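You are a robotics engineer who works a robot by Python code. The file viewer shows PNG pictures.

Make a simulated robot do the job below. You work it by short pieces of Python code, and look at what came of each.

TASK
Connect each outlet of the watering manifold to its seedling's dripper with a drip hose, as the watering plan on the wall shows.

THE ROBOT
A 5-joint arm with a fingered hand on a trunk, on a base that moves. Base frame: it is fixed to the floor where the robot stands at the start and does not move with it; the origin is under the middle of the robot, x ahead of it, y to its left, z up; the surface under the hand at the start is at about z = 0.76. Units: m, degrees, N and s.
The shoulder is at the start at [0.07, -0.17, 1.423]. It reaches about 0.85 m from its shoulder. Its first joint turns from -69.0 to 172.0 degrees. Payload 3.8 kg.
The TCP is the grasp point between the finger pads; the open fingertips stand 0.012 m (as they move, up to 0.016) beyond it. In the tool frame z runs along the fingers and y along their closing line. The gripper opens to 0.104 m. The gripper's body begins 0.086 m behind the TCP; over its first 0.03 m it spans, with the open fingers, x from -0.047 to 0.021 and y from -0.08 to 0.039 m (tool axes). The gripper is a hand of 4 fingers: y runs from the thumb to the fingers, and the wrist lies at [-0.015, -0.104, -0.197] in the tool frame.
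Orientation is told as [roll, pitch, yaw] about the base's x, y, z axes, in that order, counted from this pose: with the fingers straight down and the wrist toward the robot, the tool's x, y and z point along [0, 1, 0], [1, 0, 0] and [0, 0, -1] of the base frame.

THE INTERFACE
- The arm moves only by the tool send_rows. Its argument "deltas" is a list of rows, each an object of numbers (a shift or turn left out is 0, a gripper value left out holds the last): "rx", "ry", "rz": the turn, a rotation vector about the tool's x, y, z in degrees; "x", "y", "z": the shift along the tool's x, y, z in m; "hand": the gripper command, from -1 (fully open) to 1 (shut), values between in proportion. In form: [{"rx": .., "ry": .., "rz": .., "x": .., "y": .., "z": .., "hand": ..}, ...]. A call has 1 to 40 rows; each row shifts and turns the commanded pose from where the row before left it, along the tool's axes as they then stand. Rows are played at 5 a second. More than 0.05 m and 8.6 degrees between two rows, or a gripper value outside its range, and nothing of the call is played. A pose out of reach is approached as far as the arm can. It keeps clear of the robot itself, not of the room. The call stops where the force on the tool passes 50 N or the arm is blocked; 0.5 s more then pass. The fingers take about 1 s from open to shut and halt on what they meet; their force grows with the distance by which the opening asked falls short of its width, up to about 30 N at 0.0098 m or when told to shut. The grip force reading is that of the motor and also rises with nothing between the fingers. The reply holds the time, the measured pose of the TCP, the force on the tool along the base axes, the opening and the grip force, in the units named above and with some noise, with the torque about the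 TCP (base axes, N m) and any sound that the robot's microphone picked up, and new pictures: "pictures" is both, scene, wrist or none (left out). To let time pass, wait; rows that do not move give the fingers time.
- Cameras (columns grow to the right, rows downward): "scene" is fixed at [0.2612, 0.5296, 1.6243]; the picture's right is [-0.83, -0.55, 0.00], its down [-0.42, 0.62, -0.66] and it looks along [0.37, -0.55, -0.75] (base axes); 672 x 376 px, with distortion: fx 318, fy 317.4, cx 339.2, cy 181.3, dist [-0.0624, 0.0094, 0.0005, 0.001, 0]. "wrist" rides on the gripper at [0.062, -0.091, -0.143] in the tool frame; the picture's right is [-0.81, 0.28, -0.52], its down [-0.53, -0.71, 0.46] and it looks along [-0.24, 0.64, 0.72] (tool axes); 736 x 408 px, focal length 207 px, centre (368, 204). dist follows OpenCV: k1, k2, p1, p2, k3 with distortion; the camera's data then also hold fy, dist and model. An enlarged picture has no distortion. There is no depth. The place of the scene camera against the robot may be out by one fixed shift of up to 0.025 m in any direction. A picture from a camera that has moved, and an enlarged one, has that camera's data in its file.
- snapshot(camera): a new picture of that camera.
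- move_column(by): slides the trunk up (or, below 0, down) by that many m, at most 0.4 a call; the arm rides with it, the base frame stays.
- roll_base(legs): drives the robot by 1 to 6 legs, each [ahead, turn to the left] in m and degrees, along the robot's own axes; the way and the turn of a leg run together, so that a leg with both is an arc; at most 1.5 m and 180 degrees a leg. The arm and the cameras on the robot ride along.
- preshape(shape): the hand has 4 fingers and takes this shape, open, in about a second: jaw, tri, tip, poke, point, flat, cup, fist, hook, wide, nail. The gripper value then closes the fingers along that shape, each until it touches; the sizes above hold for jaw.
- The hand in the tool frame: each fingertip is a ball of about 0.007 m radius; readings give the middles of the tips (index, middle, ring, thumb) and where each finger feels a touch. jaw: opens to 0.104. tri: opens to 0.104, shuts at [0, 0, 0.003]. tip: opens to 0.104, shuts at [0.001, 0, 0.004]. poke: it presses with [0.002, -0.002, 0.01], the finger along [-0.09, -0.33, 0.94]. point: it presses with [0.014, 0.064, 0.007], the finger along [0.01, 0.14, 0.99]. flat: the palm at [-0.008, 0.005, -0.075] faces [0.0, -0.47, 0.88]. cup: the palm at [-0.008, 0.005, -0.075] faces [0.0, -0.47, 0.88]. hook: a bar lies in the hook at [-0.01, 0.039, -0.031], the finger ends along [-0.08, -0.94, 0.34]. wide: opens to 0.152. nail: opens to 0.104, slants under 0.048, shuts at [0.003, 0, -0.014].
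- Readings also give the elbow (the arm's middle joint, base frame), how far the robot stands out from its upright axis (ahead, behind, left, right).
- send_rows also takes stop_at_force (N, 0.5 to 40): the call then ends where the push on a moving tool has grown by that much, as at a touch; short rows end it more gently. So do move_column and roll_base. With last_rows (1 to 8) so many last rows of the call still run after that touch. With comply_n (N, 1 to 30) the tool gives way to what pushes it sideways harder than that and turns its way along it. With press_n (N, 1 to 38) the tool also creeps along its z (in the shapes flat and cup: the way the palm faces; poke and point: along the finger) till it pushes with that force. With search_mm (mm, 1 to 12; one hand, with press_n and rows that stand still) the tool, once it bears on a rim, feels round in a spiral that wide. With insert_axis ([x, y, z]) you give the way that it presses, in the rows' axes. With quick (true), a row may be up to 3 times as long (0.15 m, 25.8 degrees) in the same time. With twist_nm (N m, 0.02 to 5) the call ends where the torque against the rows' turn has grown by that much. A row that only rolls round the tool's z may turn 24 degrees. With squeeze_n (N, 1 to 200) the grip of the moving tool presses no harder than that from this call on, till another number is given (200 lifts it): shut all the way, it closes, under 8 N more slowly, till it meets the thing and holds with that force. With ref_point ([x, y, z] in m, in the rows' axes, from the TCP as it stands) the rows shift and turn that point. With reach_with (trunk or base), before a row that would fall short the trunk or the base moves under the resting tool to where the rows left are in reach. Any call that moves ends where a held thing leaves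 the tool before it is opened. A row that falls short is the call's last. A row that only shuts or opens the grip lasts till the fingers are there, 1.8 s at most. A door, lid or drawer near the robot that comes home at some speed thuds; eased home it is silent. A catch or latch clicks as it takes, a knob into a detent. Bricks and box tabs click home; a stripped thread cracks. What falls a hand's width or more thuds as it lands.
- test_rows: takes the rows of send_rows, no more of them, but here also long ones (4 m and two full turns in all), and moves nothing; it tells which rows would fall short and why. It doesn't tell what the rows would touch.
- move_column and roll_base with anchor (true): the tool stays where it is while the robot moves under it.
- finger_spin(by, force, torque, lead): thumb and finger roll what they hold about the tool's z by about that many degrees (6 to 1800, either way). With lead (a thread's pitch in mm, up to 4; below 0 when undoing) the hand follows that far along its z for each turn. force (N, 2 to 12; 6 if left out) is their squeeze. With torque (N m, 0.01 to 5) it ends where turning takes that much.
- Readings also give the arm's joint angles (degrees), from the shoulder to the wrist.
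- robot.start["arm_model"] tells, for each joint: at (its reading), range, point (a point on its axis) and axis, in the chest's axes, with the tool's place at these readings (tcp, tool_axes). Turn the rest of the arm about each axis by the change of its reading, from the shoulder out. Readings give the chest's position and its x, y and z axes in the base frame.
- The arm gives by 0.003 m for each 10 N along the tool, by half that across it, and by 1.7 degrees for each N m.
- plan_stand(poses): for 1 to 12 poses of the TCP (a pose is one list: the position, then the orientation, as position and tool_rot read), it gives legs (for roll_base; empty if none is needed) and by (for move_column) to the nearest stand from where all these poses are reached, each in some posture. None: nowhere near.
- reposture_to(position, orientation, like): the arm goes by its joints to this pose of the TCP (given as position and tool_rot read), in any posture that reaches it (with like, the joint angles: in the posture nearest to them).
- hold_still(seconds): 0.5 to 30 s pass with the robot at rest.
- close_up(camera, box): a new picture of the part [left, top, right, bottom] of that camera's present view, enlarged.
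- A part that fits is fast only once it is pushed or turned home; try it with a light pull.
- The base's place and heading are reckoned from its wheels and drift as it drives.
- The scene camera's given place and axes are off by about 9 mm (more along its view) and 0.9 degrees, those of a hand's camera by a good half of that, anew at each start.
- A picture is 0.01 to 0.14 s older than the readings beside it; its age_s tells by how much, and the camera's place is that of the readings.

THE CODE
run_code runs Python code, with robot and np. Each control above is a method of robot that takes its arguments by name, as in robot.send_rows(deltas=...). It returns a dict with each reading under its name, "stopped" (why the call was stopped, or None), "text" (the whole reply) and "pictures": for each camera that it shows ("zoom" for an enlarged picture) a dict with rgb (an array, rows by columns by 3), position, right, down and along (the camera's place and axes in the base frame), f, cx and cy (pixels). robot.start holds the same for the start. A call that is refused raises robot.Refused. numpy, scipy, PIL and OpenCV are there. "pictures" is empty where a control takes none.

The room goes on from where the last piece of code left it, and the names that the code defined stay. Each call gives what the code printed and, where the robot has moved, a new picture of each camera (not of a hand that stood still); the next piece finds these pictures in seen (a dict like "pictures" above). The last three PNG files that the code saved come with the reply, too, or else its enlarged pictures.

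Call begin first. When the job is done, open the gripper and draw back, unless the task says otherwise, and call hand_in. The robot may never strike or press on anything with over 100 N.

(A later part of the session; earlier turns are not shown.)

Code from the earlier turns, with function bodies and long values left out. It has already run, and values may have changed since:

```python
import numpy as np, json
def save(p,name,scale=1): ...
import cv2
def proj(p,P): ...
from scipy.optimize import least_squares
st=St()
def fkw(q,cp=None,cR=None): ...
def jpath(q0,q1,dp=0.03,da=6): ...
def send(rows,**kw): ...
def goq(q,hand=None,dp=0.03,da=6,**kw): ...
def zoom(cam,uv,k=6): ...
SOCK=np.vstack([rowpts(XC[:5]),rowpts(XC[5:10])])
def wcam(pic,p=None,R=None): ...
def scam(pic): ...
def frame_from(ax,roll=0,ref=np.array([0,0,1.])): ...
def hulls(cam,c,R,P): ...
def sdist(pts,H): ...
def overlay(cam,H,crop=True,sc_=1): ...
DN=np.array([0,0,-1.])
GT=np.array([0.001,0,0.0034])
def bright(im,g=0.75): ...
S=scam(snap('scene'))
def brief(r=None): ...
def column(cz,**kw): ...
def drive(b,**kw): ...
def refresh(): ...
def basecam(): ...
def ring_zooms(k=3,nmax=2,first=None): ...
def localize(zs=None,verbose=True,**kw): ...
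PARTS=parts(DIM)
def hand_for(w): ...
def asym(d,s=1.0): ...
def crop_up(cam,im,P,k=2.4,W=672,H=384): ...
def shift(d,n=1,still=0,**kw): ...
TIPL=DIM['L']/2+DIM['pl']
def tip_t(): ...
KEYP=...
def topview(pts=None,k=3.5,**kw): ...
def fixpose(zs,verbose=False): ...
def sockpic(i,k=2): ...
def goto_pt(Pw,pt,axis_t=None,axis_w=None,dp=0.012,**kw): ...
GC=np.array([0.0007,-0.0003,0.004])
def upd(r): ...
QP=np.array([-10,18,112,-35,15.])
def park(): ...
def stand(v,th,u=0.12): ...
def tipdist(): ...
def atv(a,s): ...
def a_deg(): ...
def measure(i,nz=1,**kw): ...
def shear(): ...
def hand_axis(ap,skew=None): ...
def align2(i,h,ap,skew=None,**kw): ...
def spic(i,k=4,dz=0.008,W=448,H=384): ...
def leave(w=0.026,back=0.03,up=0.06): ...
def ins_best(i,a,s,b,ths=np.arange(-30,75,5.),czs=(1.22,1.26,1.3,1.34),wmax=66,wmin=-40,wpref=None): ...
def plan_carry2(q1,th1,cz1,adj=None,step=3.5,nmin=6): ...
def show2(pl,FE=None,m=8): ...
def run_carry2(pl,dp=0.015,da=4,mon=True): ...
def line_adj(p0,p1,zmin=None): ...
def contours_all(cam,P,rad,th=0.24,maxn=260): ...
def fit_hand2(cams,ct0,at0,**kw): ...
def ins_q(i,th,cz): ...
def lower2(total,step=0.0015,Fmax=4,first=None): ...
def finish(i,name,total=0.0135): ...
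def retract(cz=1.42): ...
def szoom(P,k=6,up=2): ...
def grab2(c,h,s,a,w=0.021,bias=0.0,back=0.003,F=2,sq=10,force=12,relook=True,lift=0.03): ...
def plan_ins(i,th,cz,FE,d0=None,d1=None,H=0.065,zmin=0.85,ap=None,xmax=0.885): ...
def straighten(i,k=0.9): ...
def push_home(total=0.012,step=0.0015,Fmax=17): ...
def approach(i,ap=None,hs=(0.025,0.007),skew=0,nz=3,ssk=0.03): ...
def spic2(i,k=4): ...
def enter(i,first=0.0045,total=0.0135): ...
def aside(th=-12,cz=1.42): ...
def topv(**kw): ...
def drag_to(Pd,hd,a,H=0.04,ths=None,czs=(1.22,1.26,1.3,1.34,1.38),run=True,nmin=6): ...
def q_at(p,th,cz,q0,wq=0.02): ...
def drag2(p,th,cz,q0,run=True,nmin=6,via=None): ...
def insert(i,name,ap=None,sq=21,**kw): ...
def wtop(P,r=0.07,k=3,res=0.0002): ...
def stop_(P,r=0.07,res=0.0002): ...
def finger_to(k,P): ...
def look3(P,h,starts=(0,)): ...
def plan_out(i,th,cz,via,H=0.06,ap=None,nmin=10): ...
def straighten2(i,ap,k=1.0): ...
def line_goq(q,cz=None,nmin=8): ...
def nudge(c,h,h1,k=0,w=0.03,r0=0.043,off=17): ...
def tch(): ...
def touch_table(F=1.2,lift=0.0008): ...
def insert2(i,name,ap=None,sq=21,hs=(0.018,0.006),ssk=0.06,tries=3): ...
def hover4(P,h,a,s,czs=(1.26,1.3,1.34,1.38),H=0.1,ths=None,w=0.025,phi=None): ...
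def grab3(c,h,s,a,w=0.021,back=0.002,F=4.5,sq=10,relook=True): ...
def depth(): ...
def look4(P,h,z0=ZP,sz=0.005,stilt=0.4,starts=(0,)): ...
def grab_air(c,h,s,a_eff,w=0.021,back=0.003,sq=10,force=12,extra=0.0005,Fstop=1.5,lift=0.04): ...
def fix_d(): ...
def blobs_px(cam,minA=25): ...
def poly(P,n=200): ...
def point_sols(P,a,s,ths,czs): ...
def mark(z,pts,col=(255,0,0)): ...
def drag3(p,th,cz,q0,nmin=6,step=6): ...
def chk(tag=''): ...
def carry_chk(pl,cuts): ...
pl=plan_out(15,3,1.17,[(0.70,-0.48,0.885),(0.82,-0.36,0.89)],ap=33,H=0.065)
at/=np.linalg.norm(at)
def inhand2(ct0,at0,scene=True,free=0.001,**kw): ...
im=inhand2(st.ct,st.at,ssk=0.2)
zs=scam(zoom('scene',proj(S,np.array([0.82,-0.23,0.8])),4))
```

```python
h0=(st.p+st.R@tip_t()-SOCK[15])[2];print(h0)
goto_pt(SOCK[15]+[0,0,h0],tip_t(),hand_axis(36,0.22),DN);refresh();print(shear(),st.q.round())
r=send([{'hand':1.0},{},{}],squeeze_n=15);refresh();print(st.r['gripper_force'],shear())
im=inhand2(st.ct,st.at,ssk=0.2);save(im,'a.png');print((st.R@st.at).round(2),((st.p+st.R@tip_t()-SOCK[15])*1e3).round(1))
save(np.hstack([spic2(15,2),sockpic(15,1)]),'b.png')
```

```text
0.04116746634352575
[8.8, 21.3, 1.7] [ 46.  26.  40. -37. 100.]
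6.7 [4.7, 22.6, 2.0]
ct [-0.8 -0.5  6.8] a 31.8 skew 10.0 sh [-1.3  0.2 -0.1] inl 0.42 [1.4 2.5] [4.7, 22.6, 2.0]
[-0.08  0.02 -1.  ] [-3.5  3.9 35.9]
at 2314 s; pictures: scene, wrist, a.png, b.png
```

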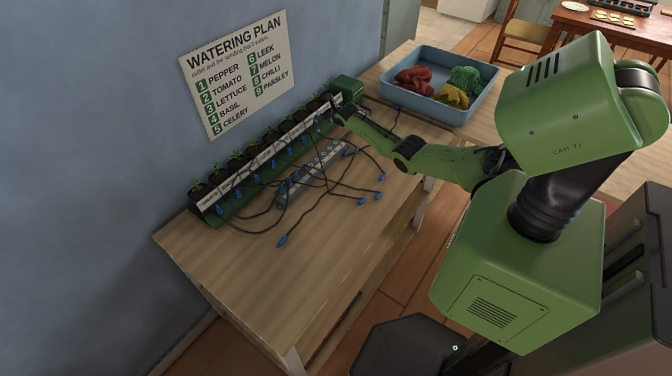

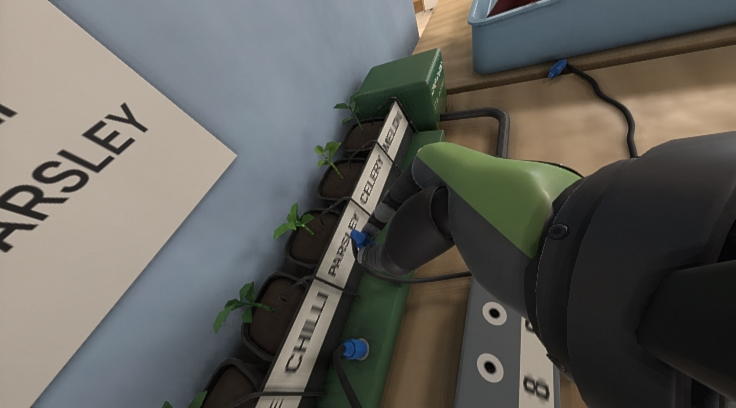

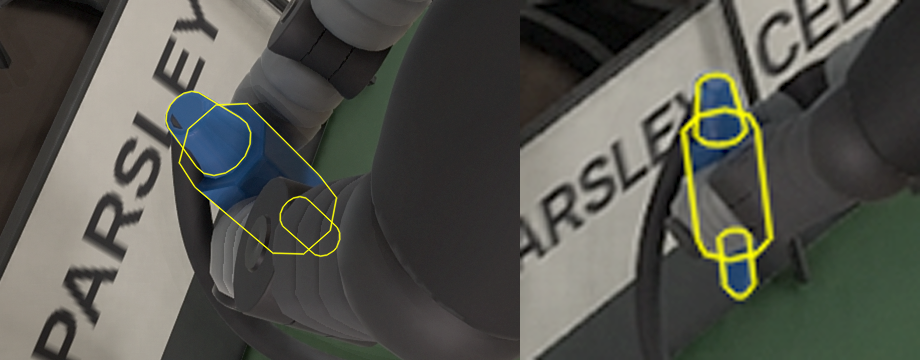

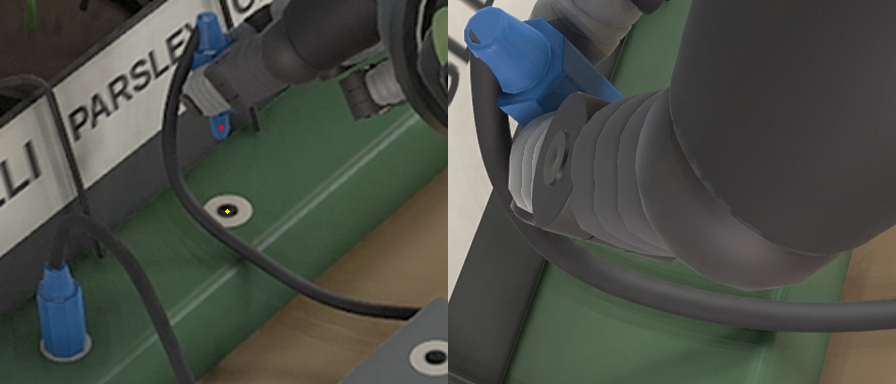

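```python
def measure2(i):
    refresh();ok=fixpose(ring_zooms(k=2.5,nmax=3),True);im=inhand2(st.ct,st.at,free=0.0005 if ok else 0.003,ssk=0.1)
    st.tip=st.p+st.R@tip_t();st.ax=st.R@st.at;print('tip-sock',((st.tip-SOCK[i])*1e3).round(1),'tilt',np.degrees(np.arcsin(st.ax[:2])).round(1),st.F.round(1));return im
def approach2(i,ap,hs,ksk=0.9):
    for hh in hs:
        h0=(st.p+st.R@tip_t()-SOCK[i])[2];align2(i,h0,ap,skew=st.at[1]*ksk);column(st.cp[2]-(h0-hh));im=measure2(i)
    return im
im=approach2(15,34,(0.018,0.005));save(im,'a.png');save(np.hstack([spic2(15,3),sockpic(15,1)]),'b.png');print((st.p+KEYP@st.R.T).round(3)[2])
```

```text
fix [7, 8] [-0.3 -0.5 -0.7] [-0.01 -0.03 -0.05] res 0.22
ct [-1.3 -0.5  7. ] a 31.7 skew 10.9 sh [-0.8  0.5 -0.4] inl 0.38 [1.9 2.5] [4.7, 22.6, 2.0]
tip-sock [ 0.3 -0.9 18.9] tilt [-1.9 -2.2] [ 0.3  0.  -0. ]
fixpose: few rings 1
ct [-1.  -0.5  6.9] a 32.6 skew 11.0 sh [-0.8  1.2 -0. ] inl 0.47 [1.7 2.5] [4.7, 22.6, 2.0]
tip-sock [0.8 0.3 5.6] tilt [-0.9 -1.3] [ 0.1 -0.   0.5]
[ 0.855 -0.28   0.818]
at 2318 s; pictures: scene, wrist, a.png, b.png
```

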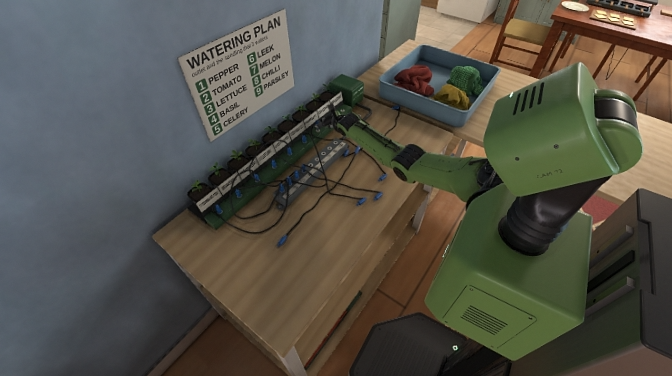

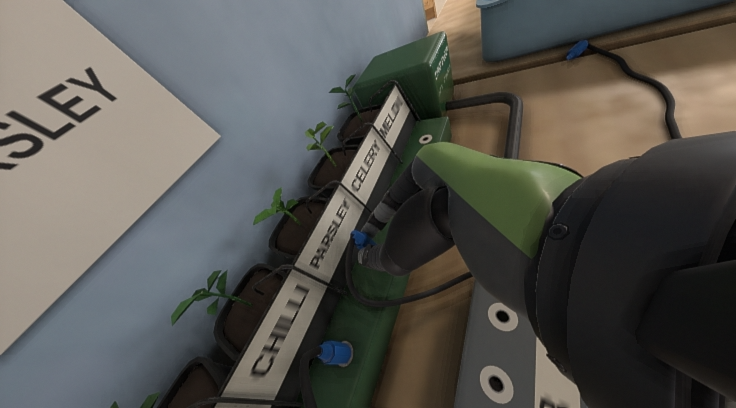

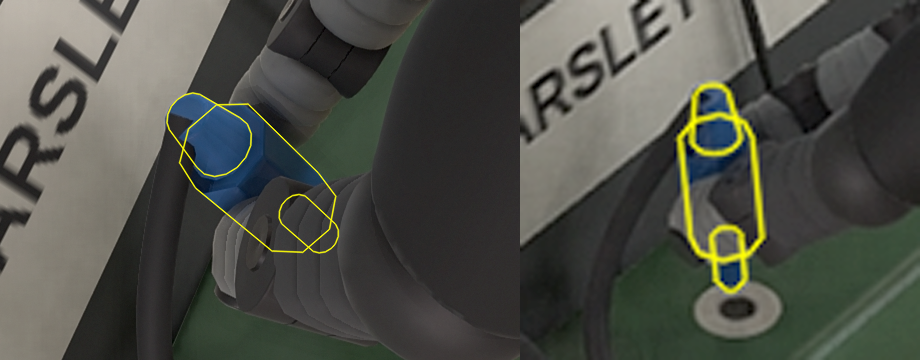

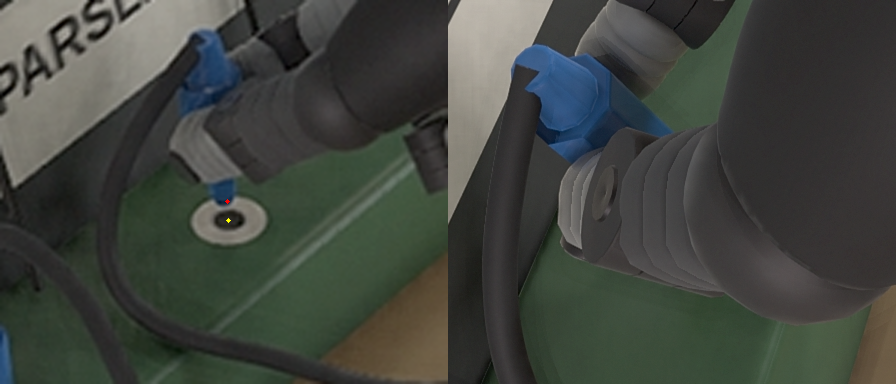

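```python
send([{'hand':1.0}],squeeze_n=11);lower2(0.0135,0.0015,4.5,first=0.003)
im=measure2(15);save(im,'a.png');print(tch(),st.r['gripper_force'])
```

```text
3.0:[0.4, -0.2, -0.0]/22.9 4.5:[0.3, 0.1, 0.1]/22.9 6.0:[0.1, 0.0, 0.5]/22.9 7.5:[-0.1, 0.4, 0.0]/22.9 9.0:[-0.1, -0.3, 1.0]/22.9 10.5:[-0.1, 0.6, 2.4]/22.4 12.0:[-0.6, 0.5, 3.4]/21.7 13.5:[-0.4, 1.1, 4.8]/20.8 g 11.1
fixpose: few rings 1
ct [-1.6 -1.9  5.1] a 33.5 skew 16.9 sh [ 0.2 -0.2  0. ] inl 0.46 [-0.3  2.6] [7.5, 20.8, 2.0]
tip-sock [ 0.5 -0.5 -4.4] tilt [ 1.2 -7. ] [-0.4  1.2  5.7]
[True, False, False, True] 10.6
at 2329 s; pictures: scene, wrist, a.png
```

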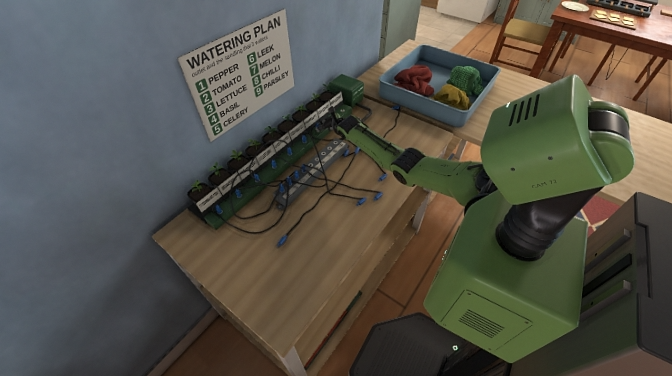

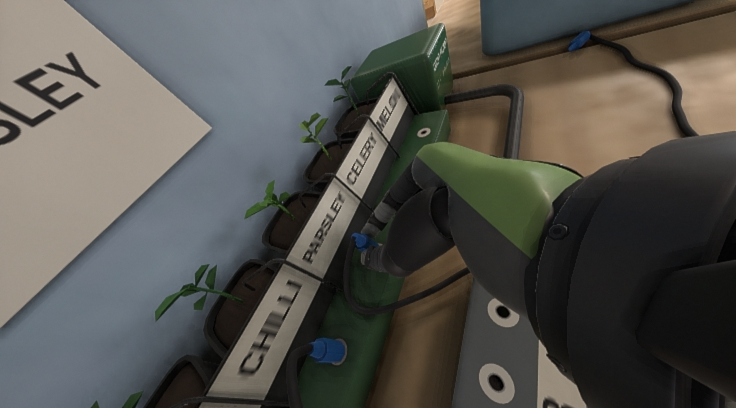

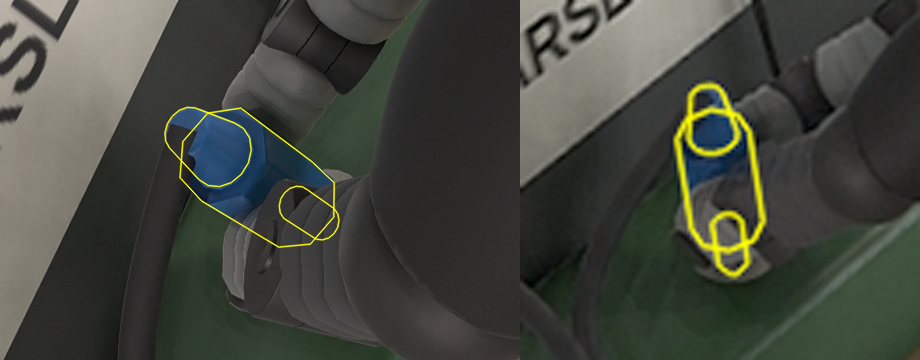

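```python
shift([0.0003,-0.003,0]);refresh();print(st.F.round(1),shear());lower2(0.0045,0.0015,7.5)
im=measure2(15);save(im,'a.png');print(tch(),st.r['gripper_force'])
```

```text
[-1.1  2.3  3.6] [5.5, 20.7, 1.7]
1.5:[-1.2, 2.3, 4.4]/20.7 3.0:[-1.6, 2.5, 6.0]/21.5 4.5:[-1.2, 1.9, 6.6]/21.5 g 11.1
fix [7, 17] [ 0.4  0.6 -0.9] [ 0.06 -0.   -0.13] res 0.10
ct [-1.2 -2.2  5. ] a 31.6 skew 13.2 sh [-0.   0.3 -0.1] inl 0.49 [-0.6  2.4] [6.8, 21.5, 1.6]
tip-sock [ 0.5 -0.3 -5.9] tilt [-1.1 -3.7] [-1.4  1.8  6.7]
[True, False, False, True] 10.9
at 2333 s; pictures: scene, wrist, a.png
```

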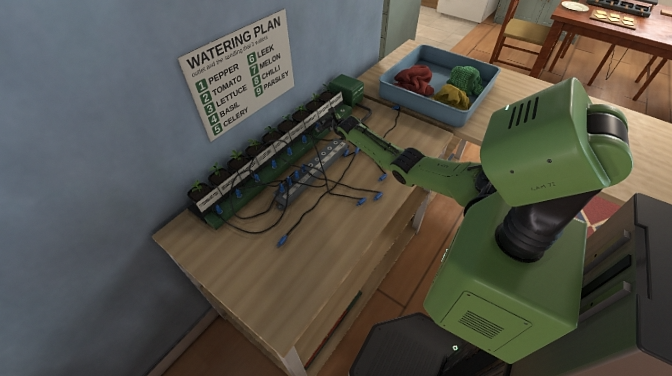

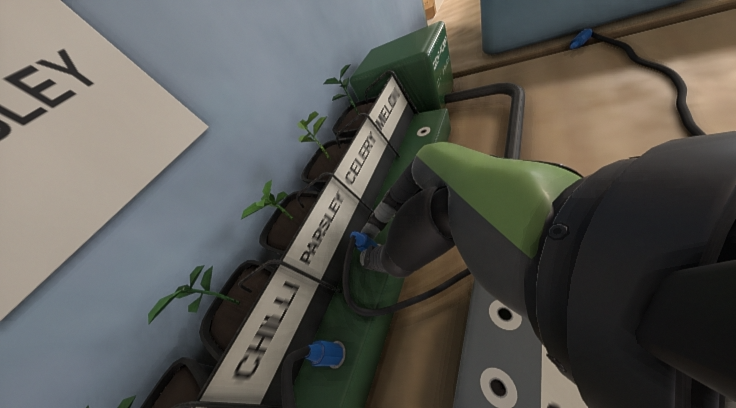

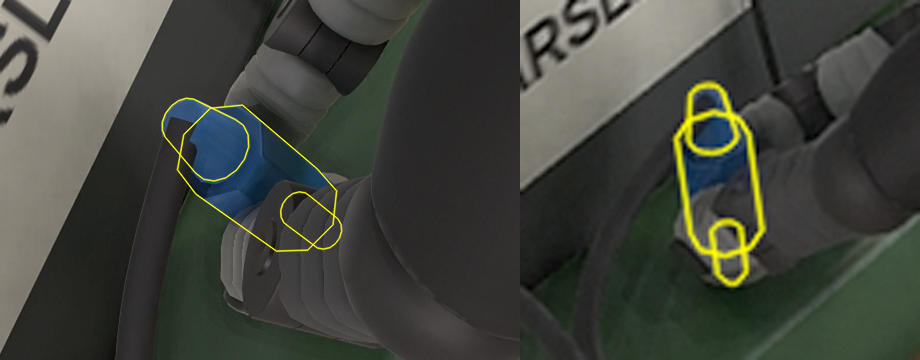

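```python
def regrip(i,ap=35,sq=21,up=0.002):
    for k in range(6):
        if st.F[2]<1.5: break
        upd(robot.move_column(by=0.0015));refresh()
    im=measure2(i);cw=st.p+st.R@st.ct
    send([{'hand':hand_for(0.02)},{},{}]);refresh();ok=fixpose(ring_zooms(k=2.5,nmax=3),True)
    tgt=np.r_[(cw[:2]+SOCK[i][:2])/2,cw[2]+up]
    goto_pt(tgt,GC,atv(ap,st.s),DN);refresh();fixpose(ring_zooms(k=2.5,nmax=3))
    r=send([{'hand':1.0},{},{}],squeeze_n=sq);refresh();print('regrip',r['gripper_force'],shear(),st.F.round(1))
    st.ct=GC+atv(ap,st.s)*up;st.at=atv(ap,st.s);return measure2(i)
im=regrip(15);save(im,'a.png')
if (st.tip-SOCK[15])[2]<-0.003 and tipdist()>19.5: print(finish(15,'D',0.018))
save(np.hstack([spic(15,3),sockpic(15,1)]),'b.png')
```

```text
fix [7, 17] [-0.4 -0.5  0.1] [-0.01  0.   -0.11] res 0.05
ct [-1.  -2.   5.2] a 33.7 skew 12.6 sh [0.3 0.2 0. ] inl 0.48 [0.6 2.5] [8.9, 20.6, 1.0]
tip-sock [ 0.7 -0.5 -5.8] tilt [ 0.3 -2.7] [-0.6  2.9 -0. ]
fixpose: few rings 1
fixpose: few rings 0
regrip 20.9 [1.7, 22.2, 0.6] [-0.8  1.1  0. ]
fixpose: few rings 0
ct [-1.6  0.7  5.8] a 33.1 skew -3.9 sh [ 1.8 -2.   0. ] inl 0.45 [2.9 0.8] [1.7, 22.2, 0.6]
tip-sock [ 2.6 -3.  -5.2] tilt [-2.8  3.3] [-0.8  1.3 -0. ]
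   2354.4 heard: snap
1.5:[-0.1, 0.9, 1.0]/22.2 3.0:[0.3, 0.8, 3.2]/22.2 4.5:[0.4, -0.2, 4.5]/22.3 6.0:[-0.1, -0.0, 6.5]/22.3 7.5:[0.1, 0.2, 7.6]/22.3 9.0:[-0.4, 0.2, 8.7]/22.3 10.5:[-0.9, -0.3, 10.4]/22.3 12.0:[-0.6, 0.2, 10.5]/21.0 13.5:[-1.8, 1.0, 11.8]/21.7 15.0:[-2.5, 2.1, 9.1]/21.3 [1.6, 21.3, 1.5] [True, False, False, True]
tug [6.4, 3.4, 1.6, 0.3, 0.1, 0.2, -0.0, -1.1, -2.3] 
F [-0.5  0.1 -0.6]
True
at 2369 s; pictures: scene, wrist, a.png, b.png
```

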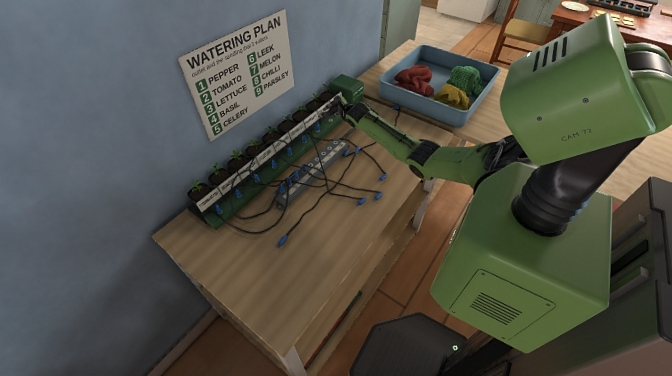

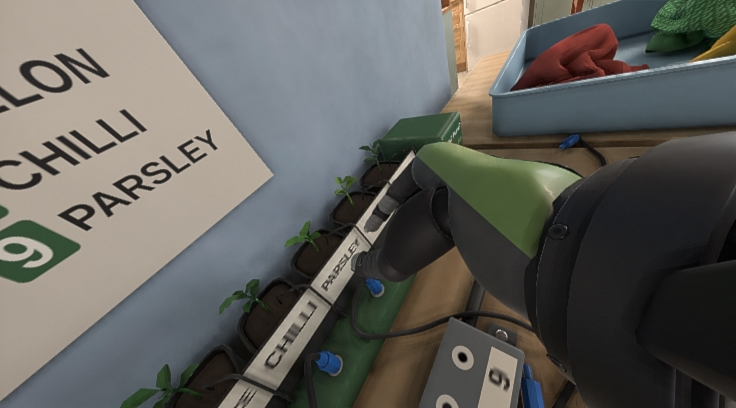

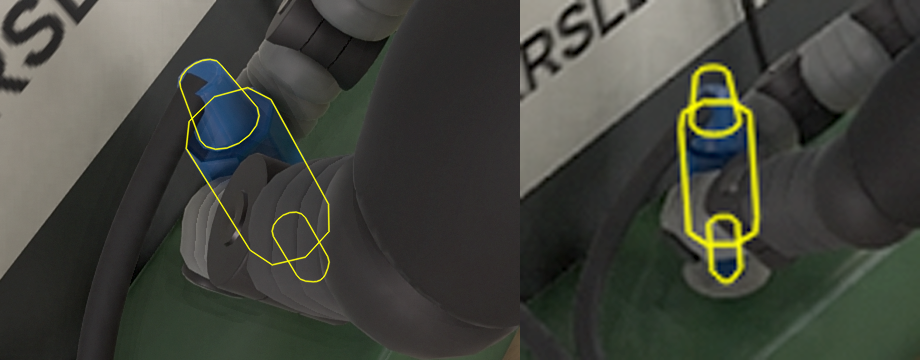

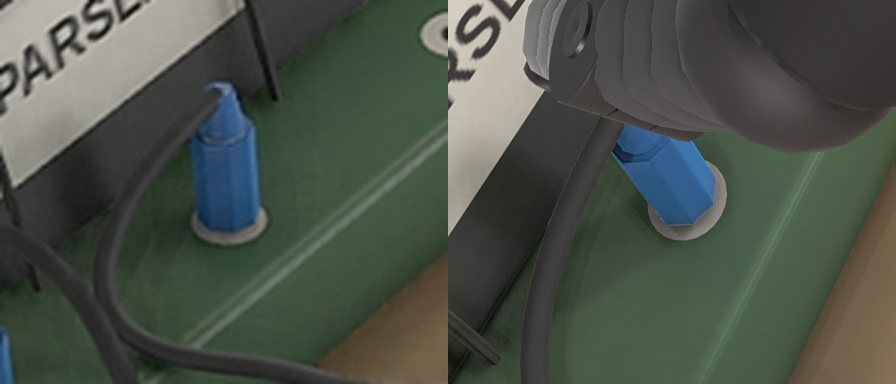

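```python
column(st.cp[2]+0.08);hover4(np.array([0.55,-0.42]),-95,36,-1,czs=(1.3,1.34),H=0.14)
def seat_fit(i,cam=None):
    P=SOCK[i]+[0,0,0.012];z=scam(zoom('scene',proj(S,P),6)) if cam is None else cam
    R0=frame_from(DN,0,np.array([0,1.,0]));st.sel=(P,R0)
    try: pts=contours_all(z,P,0.03)
    finally: st.sel=None
    best=None
    for r0 in (0,0.39):
      for h0 in (0,0.003):
        def f(x): return np.r_[asym(sdist(pts,hulls(z,P+[0,0,x[0]]+x[2]*np.array(z['right']),frame_from(DN,x[1],np.array([0,1.,0])),PARTS[:1]+PARTS[2:] if PINIDX==1 else PARTS))+0.5),x[2]/0.0005]
        s=least_squares(f,[h0,r0,0],x_scale=[1e-3,.1,1e-3])
        if best is None or s.cost<best.cost: best=s
    x=best.x;H=hulls(z,P+[0,0,0]+x[2]*np.array(z['right']),frame_from(DN,x[1],np.array([0,1.,0])),PARTS)
    im=crop_up(z,bright(z['rgb']),P,k=4,W=200,H=280)
    u=proj(z,P).astype(int);w,h=25,35
    for hh in H: cv2.polylines(im,[np.round(((hh-(u-[w,h]))*4-0.5)*8).astype(np.int32)],True,(255,255,0),1,cv2.LINE_AA,3)
    return x[0]*1e3,im
print([(v[:,2].min().round(4),v[:,2].max().round(4)) for v in PARTS]);PINIDX=int(np.argmax([v[:,2].max() for v in PARTS]));print(PINIDX)
o=[seat_fit(i) for i in (9,10,11,12,13,14,15)];print([round(a,1) for a,b in o]);save(np.hstack([b for a,b in o]),'a.png')
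```

```text
1.1 th-29 cz1.30 [32, 12, 44, -28, -37]
[ 32.  12.  43. -27. -38.] 1.3 {'pos': 0.0, 'phi': 0.5, 'skew': 0.6, 'a': 36.8, 'turn': -0.0}
[(np.float64(-0.012), np.float64(0.012)), (np.float64(0.012), np.float64(0.024)), (np.float64(-0.022), np.float64(-0.012))]
1
[np.float64(1.1), np.float64(0.1), np.float64(0.5), np.float64(0.4), np.float64(0.2), np.float64(0.2), np.float64(1.9)]
at 2389 s; pictures: scene, wrist, a.png
```

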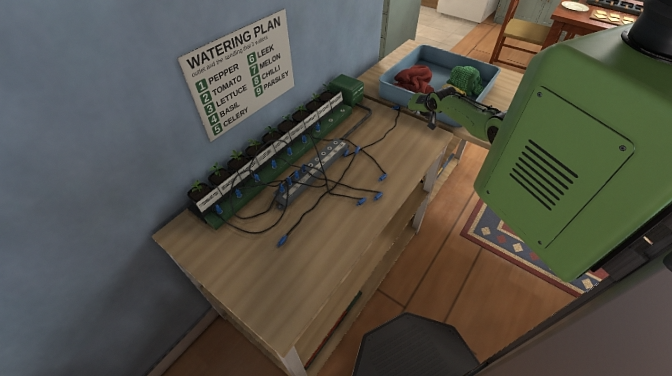

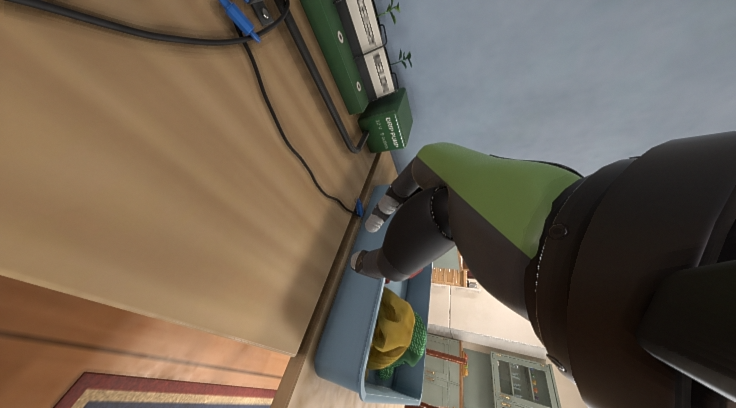

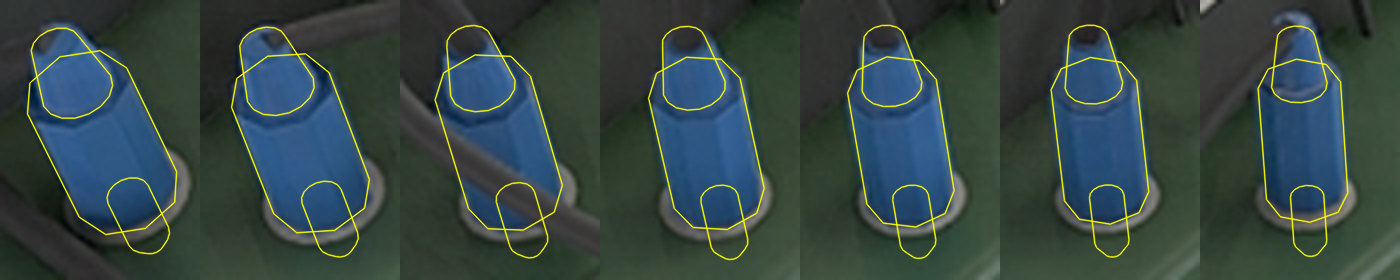

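```python
import inspect
refresh();brief()
ims=[];res={}
for i in [0,1,2,3,9,10,11,12,13,14,15]:
    try:
        h,im=seat_fit(i);res[i]=round(h,1);ims.append(im)
    except Exception as e: print(i,e)
print(res)
while len(ims)<12: ims.append(np.zeros_like(ims[0]))
save(np.vstack([np.hstack(ims[:6]),np.hstack(ims[6:12])]),'a.png')
save(topview(y0=-0.66,y1=0.3,x0=0.45,x1=1.02),'b.png')
```

```text
t 2389.2 p [ 0.5498 -0.4208  0.9126] q [ 32.3  12.2  43.5 -27.3 -38.2] F [-0.1  0.4  0. ] w 0.0213 g 0.0 base [  0.13    0.21  -29.107] cz 1.439 stop None
{0: np.float64(-0.2), 1: np.float64(1.1), 2: np.float64(0.9), 3: np.float64(0.4), 9: np.float64(1.2), 10: np.float64(0.1), 11: np.float64(0.5), 12: np.float64(0.4), 13: np.float64(0.3), 14: np.float64(0.4), 15: np.float64(1.9)}
at 2389 s; pictures: scene, wrist, a.png, b.png
```

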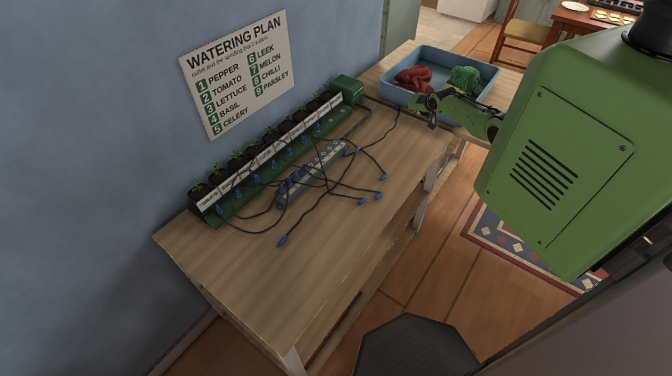

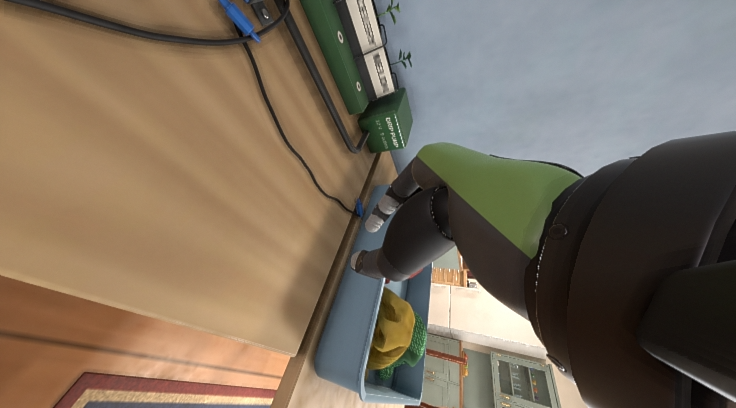

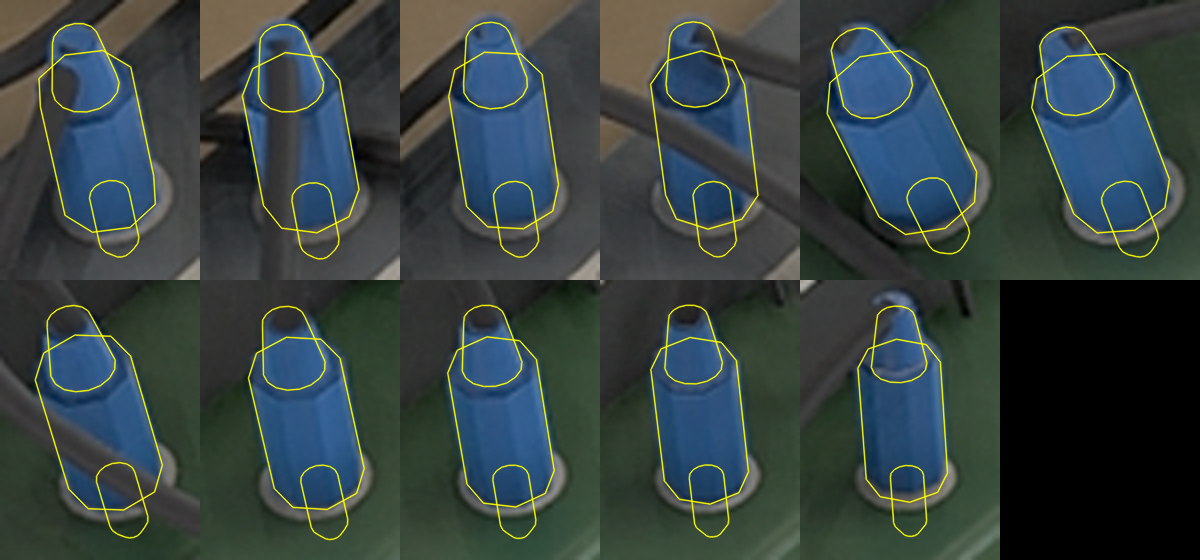

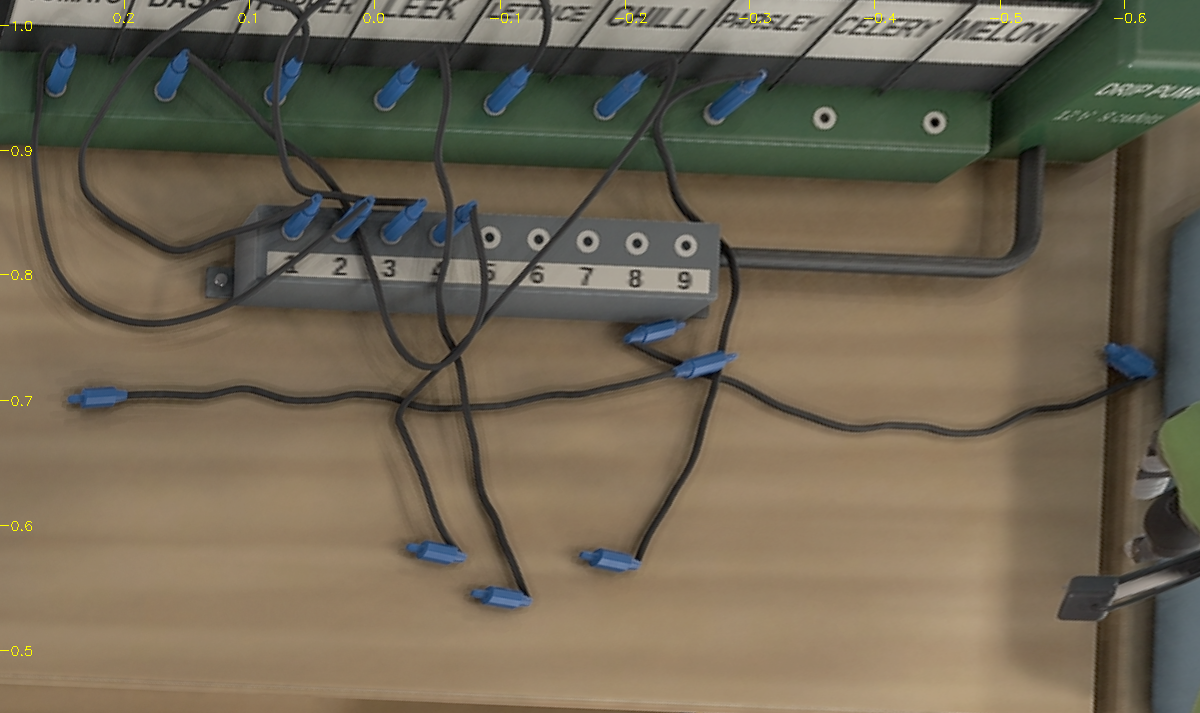

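```python
o=point_sols(SOCK[15]+[0,0,0.014],35,-1,np.arange(-45,25,5.),(1.22,1.26,1.3,1.34))
for x in o[:10]: print(x[:4],x[4].round())
print(ins_best(15,35,-1,st.base))
print(ins_best(16,35,-1,st.base))
print(ins_best(17,35,-1,st.base))
print(GC,GT,TIPL,KEYP)
```

```text
(1.35, np.float64(15.0), 1.22, 16) [ 34.  38.  31. -14. 102.]
(1.38, np.float64(20.0), 1.22, 16) [ 26.  44.  36. -15. 112.]
(1.69, np.float64(10.0), 1.22, 17) [ 43.  32.  22. -10.  93.]
(1.12, np.float64(15.0), 1.22, 16, array([ 32.,  39.,  36., -18., 104.]))
None
None
[ 0.0007 -0.0003  0.004 ] [0.001  0.     0.0034] 0.024 [[ 0.     0.     0.012]
 [ 0.062 -0.091 -0.143]
 [-0.035  0.03  -0.04 ]
 [-0.047 -0.03  -0.1  ]
 [ 0.     0.045 -0.06 ]
 [-0.015 -0.104 -0.197]]
at 2389 s; pictures: none, as the robot has not moved
```

```python
for v in (0.21,0.14,0.07,0.0,-0.08):
    b=stand(v,0)
    print('v',v,np.round(b,3))
    for i in (15,16,17,4,5,6,7,8):
        print('  ',i,ins_best(i,35,-1,np.array(b)))
```

```text
v 0.21 [0.129 0.205 0.   ]
   15 (1.07, np.float64(15.0), 1.22, 16, array([ 31.,  39.,  37., -18., 104.]))
   16 None
   17 None
   4 (0.0, np.float64(-5.0), 1.26, 31, array([ 21.,   8.,  68., -27.,  75.]))
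   5 (0.0, np.float64(0.0), 1.26, 29, array([ 18.,  17.,  70., -27.,  85.]))
   6 (0.0, np.float64(0.0), 1.26, 26, array([ 18.,  20.,  67., -26.,  88.]))
   7 (0.02, np.float64(-5.0), 1.22, 22, array([ 23.,  18.,  70., -32.,  86.]))
   8 (0.02, np.float64(-5.0), 1.22, 19, array([ 25.,  21.,  66., -31.,  88.]))
v 0.14 [0.126 0.135 0.   ]
   15 (0.47, np.float64(10.0), 1.22, 22, array([ 33.,  29.,  46., -22.,  95.]))
   16 (1.3, np.float64(15.0), 1.22, 15, array([ 34.,  39.,  33., -16., 103.]))
   17 None
   4 (0.01, np.float64(0.0), 1.26, 37, array([ 17.,   7.,  73., -29.,  75.]))
   5 (0.0, np.float64(-5.0), 1.26, 34, array([ 21.,   5.,  69., -27.,  72.]))
   6 (0.0, np.float64(-5.0), 1.26, 31, array([ 21.,   8.,  68., -27.,  76.]))
   7 (0.0, np.float64(0.0), 1.26, 28, array([ 18.,  17.,  70., -27.,  86.]))
   8 (0.01, np.float64(0.0), 1.26, 26, array([ 19.,  20.,  67., -26.,  89.]))
v 0.07 [0.123 0.065 0.   ]
   15 (0.2, np.float64(10.0), 1.22, 28, array([ 30.,  25.,  53., -25.,  91.]))
   16 (0.56, np.float64(10.0), 1.22, 21, array([ 33.,  30.,  43., -21.,  95.]))
   17 (1.59, np.float64(20.0), 1.22, 13, array([ 28.,  45.,  33., -16., 112.]))
   4 (0.0, np.float64(10.0), 1.3, 44, array([ 13.,  12.,  70., -22.,  80.]))
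   5 (0.01, np.float64(5.0), 1.3, 40, array([ 16.,   9.,  67., -21.,  77.]))
   6 (0.01, np.float64(0.0), 1.26, 37, array([ 17.,   8.,  73., -28.,  75.]))
   7 (0.0, np.float64(-5.0), 1.26, 33, array([ 21.,   5.,  69., -27.,  73.]))
   8 (0.0, np.float64(-5.0), 1.26, 30, array([ 21.,   9.,  67., -26.,  76.]))
v 0.0 [ 0.12  -0.005  0.   ]
   15 (0.09, np.float64(15.0), 1.22, 33, array([ 25.,  26.,  61., -29.,  94.]))
   16 (0.24, np.float64(10.0), 1.22, 27, array([ 31.,  26.,  52., -25.,  92.]))
   17 (0.68, np.float64(10.0), 1.22, 20, array([ 35.,  31.,  41., -20.,  96.]))
   4 (0.01, np.float64(10.0), 1.3, 49, array([ 16.,   5.,  68., -21.,  72.]))
   5 (0.0, np.float64(10.0), 1.3, 46, array([ 14.,   8.,  70., -22.,  76.]))
   6 (0.0, np.float64(10.0), 1.3, 44, array([ 13.,  12.,  70., -22.,  80.]))
   7 (0.01, np.float64(0.0), 1.26, 39, array([ 18.,   5.,  73., -29.,  72.]))
   8 (0.01, np.float64(0.0), 1.26, 36, array([ 17.,   8.,  73., -28.,  76.]))
v -0.08 [ 0.117 -0.085  0.   ]
   15 (0.04, np.float64(15.0), 1.22, 39, array([ 27.,  19.,  63., -29.,  86.]))
   16 (0.1, np.float64(15.0), 1.22, 33, array([ 25.,  26.,  61., -29.,  94.]))
   17 (0.25, np.float64(10.0), 1.22, 26, array([ 31.,  26.,  52., -25.,  92.]))
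   4 (0.0, np.float64(20.0), 1.3, 56, array([ 14.,   9.,  71., -22.,  77.]))
   5 (0.0, np.float64(15.0), 1.3, 53, array([ 15.,   7.,  70., -22.,  74.]))
   6 (0.01, np.float64(10.0), 1.3, 49, array([ 16.,   5.,  68., -21.,  72.]))
   7 (0.0, np.float64(10.0), 1.3, 47, array([ 14.,   8.,  70., -22.,  76.]))
   8 (0.0, np.float64(10.0), 1.3, 44, array([ 13.,  12.,  70., -22.,  80.]))
at 2389 s; pictures: none, as the robot has not moved
```

```python
print(QP)
park();drive(stand(0.0,15));refresh();brief()
o=point_sols(SOCK[15]+[0,0,0.014],35,-1,[st.base[2]],(1.22,1.24,1.26))
for x in o[:10]: print(x[:4],x[4].round())
```

```text
[-10.  18. 112. -35.  15.]
t 2402.4 p [ 0.6779 -0.1378  1.0584] q [ -9.7  17.8 112.2 -35.3  15. ] F [-0.1  0.1 -0.2] w 0.0213 g 0.0 base [ 0.119  0.    12.022] cz 1.470 stop None
(0.14, np.float64(12.02231903558407), 1.22, 33) [ 29.  22.  56. -25.  89.]
(0.27, np.float64(12.02231903558407), 1.24, 34) [ 30.  21.  50. -20.  88.]
(0.51, np.float64(12.02231903558407), 1.26, 34) [ 32.  21.  43. -15.  87.]
at 2402 s; pictures: scene, wrist
```

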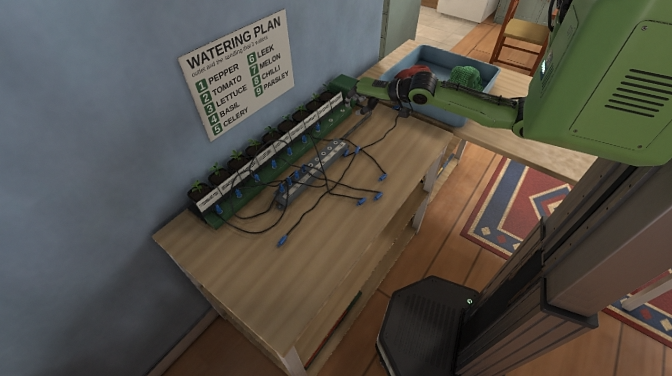

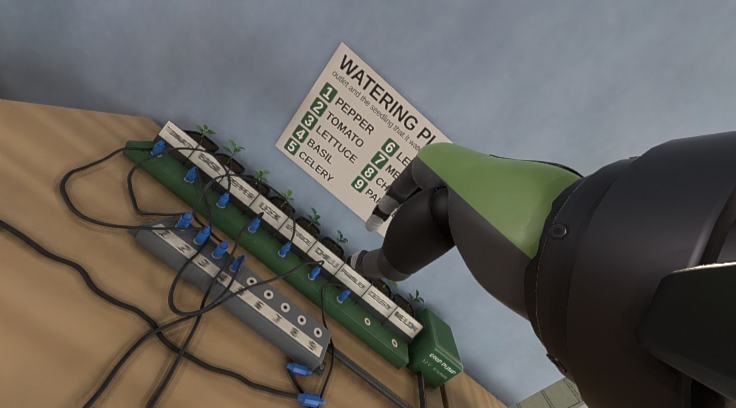

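```python
localize(ring_zooms(k=2.5,nmax=3))
st.s=-1
o=point_sols(SOCK[15]+[0,0,0.014],35,-1,[st.base[2]],(1.22,));q=o[0][4];print(q.round())
p,R=fkw(q,np.r_[st.cp[:2],1.22],st.cR)
d=-R[:,2].copy();d[2]=0;d/=np.linalg.norm(d)
o=point_sols(SOCK[15]+[0,0,0.014]+d*0.035,35,-1,[st.base[2]],(1.22,));q=o[0][4];print(q.round())
K=np.array([p+KEYP@R.T for p,R in jpath(st.q,q)]);print(K[...,2].min(),K[...,0].max())
goq(q,hand=hand_for(0.026));column(1.22+0.08);refresh();localize(ring_zooms(k=2.5,nmax=3));brief()
save(np.hstack([spic(15,3),sockpic(15,1)]),'a.png')
```

```text
loc rings [4, 5, 6, 7, 8, 16, 17] d(mm) [ 0.5 -1.2 -0.7] deg [ 0.    0.02 -0.29] res 0.76 Twb [ 0.0019  0.0048 -1.8901]
[ 29.  22.  56. -25.  89.]
[ 22.  25.  65. -29.  93.]
1.0311059630721864 0.8819283554739592
localize: too few rings 1
t 2408.9 p [ 0.8749 -0.2635  0.8932] q [ 21.8  25.   65.1 -28.5  93.1] F [ 0.1 -0.  -0. ] w 0.0213 g 0.1 base [ 0.12   0.001 11.72 ] cz 1.300 stop None
at 2409 s; pictures: scene, wrist, a.png
```

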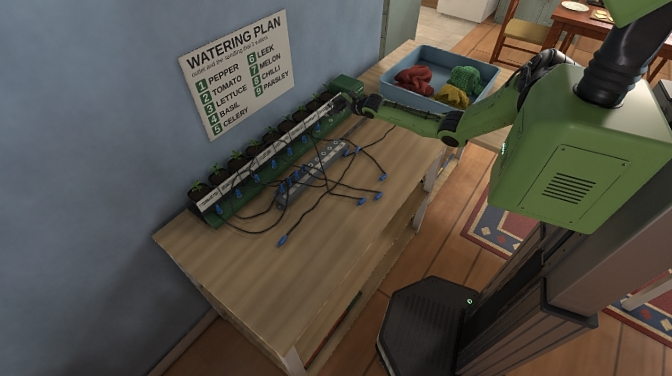

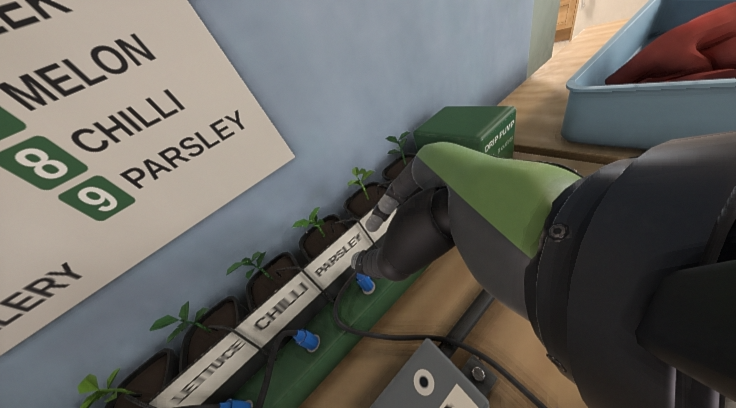

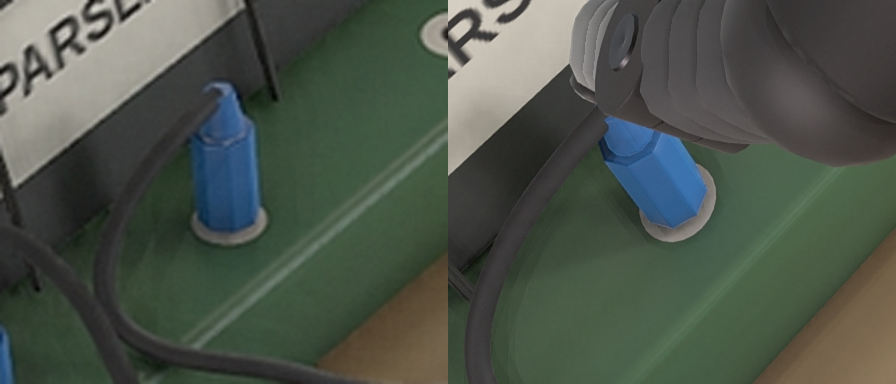

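```python
column(1.22+0.018,stop_at_force=3);refresh();fixpose(ring_zooms(k=2.5,nmax=3),True);brief()
print((st.p+st.R@GC-SOCK[15])*1e3)
save(np.hstack([spic(15,3),sockpic(15,1)]),'a.png')
```

```text
fixpose: few rings 0
t 2413.8 p [ 0.8739 -0.2659  0.8293] q [ 21.9  24.9  64.4 -27.8  93. ] F [-0.1  0.3 -0.1] w 0.0213 g 0.1 base [ 0.119  0.001 11.72 ] cz 1.240 stop None
[-29.0021 -21.3354  31.424 ]
at 2414 s; pictures: scene, wrist, a.png
```

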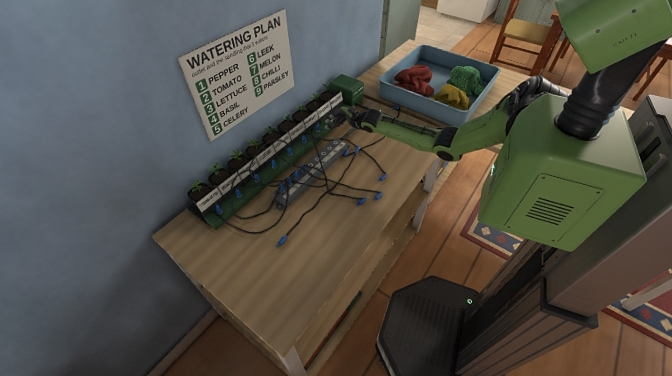

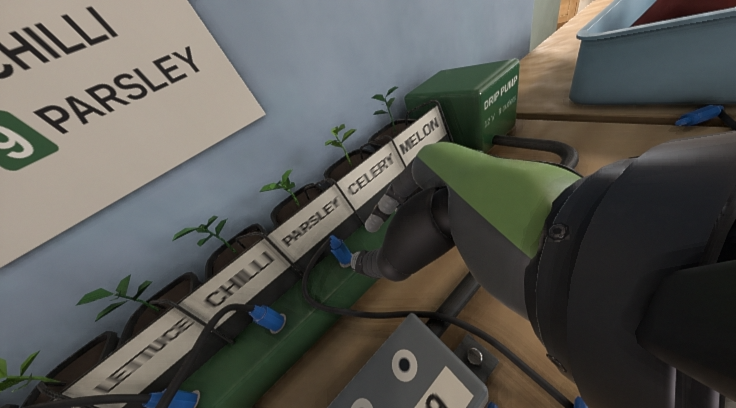

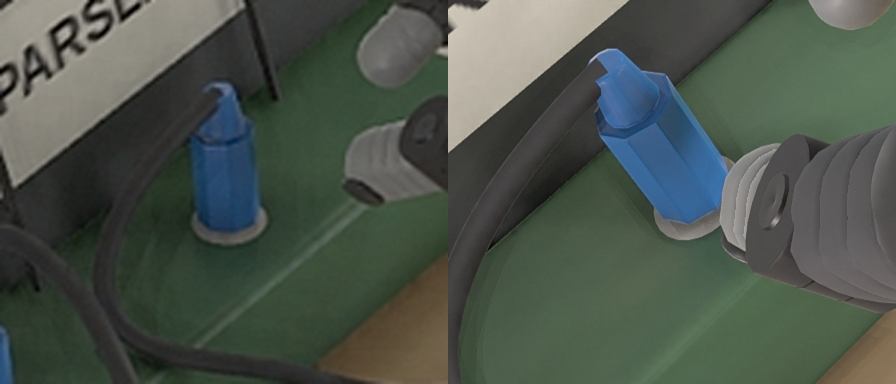

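```python
P=SOCK[15]+[0,0,0.012]
z=wcam(zoom('wrist',proj(basecam(),P),5))
R0=frame_from(DN,0,np.array([0,1.,0]))
im1=bright(crop_up(z,overlay(z,hulls(z,P,R0,PARTS)),P,k=1,W=560,H=400))
P2=SOCK[14]+[0,0,0.012]
z=wcam(zoom('wrist',proj(basecam(),P2),5))
im2=bright(crop_up(z,overlay(z,hulls(z,P2,R0,PARTS)),P2,k=1,W=560,H=400))
save(np.hstack([im1,im2]),'a.png')
```

```text
at 2414 s; pictures: a.png
```

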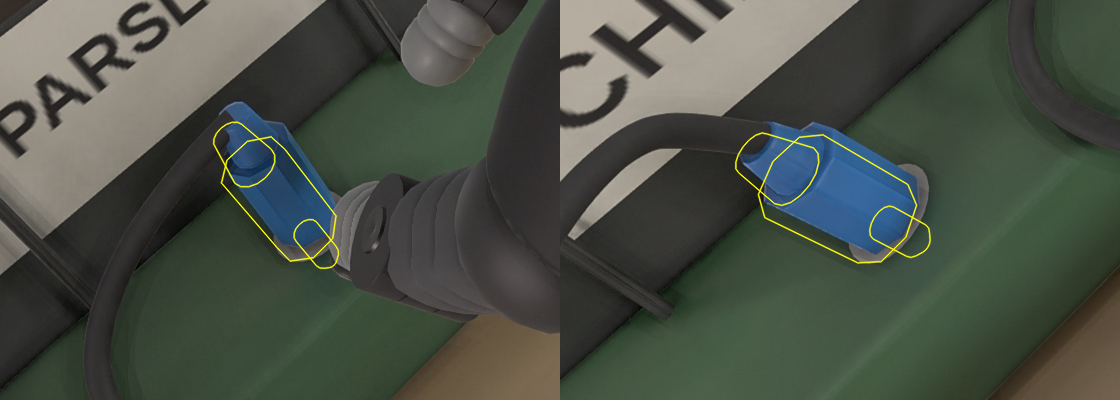

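```python
send([{'hand':hand_for(0.034)},{},{}])
column(1.22+0.003,stop_at_force=3);refresh();brief()
tgt=SOCK[15]+[0,0,0.016]
g=st.p+st.R@GC
goto_pt(g+(tgt-g)*0.7,GC,atv(35,-1),DN,stop_at_force=3);refresh();brief()
print((st.p+st.R@GC-SOCK[15])*1e3,tch())
save(np.hstack([spic(15,3),sockpic(15,1)]),'a.png')
```

```text
t 2421.5 p [ 0.8755 -0.2647  0.8147] q [ 21.9  24.9  64.5 -28.   93. ] F [-0.1 -0.1  0.1] w 0.028 g 0.0 base [ 0.12   0.002 11.72 ] cz 1.223 stop None
t 2423.5 p [ 0.8927 -0.2499  0.8122] q [ 26.4  22.8  58.9 -26.5  90.4] F [0.1 0.2 0. ] w 0.028 g 0.1 base [ 0.12   0.002 11.72 ] cz 1.223 stop None
[-10.191   -5.3121  14.3251] [False, False, False, False]
at 2423 s; pictures: scene, wrist, a.png
```

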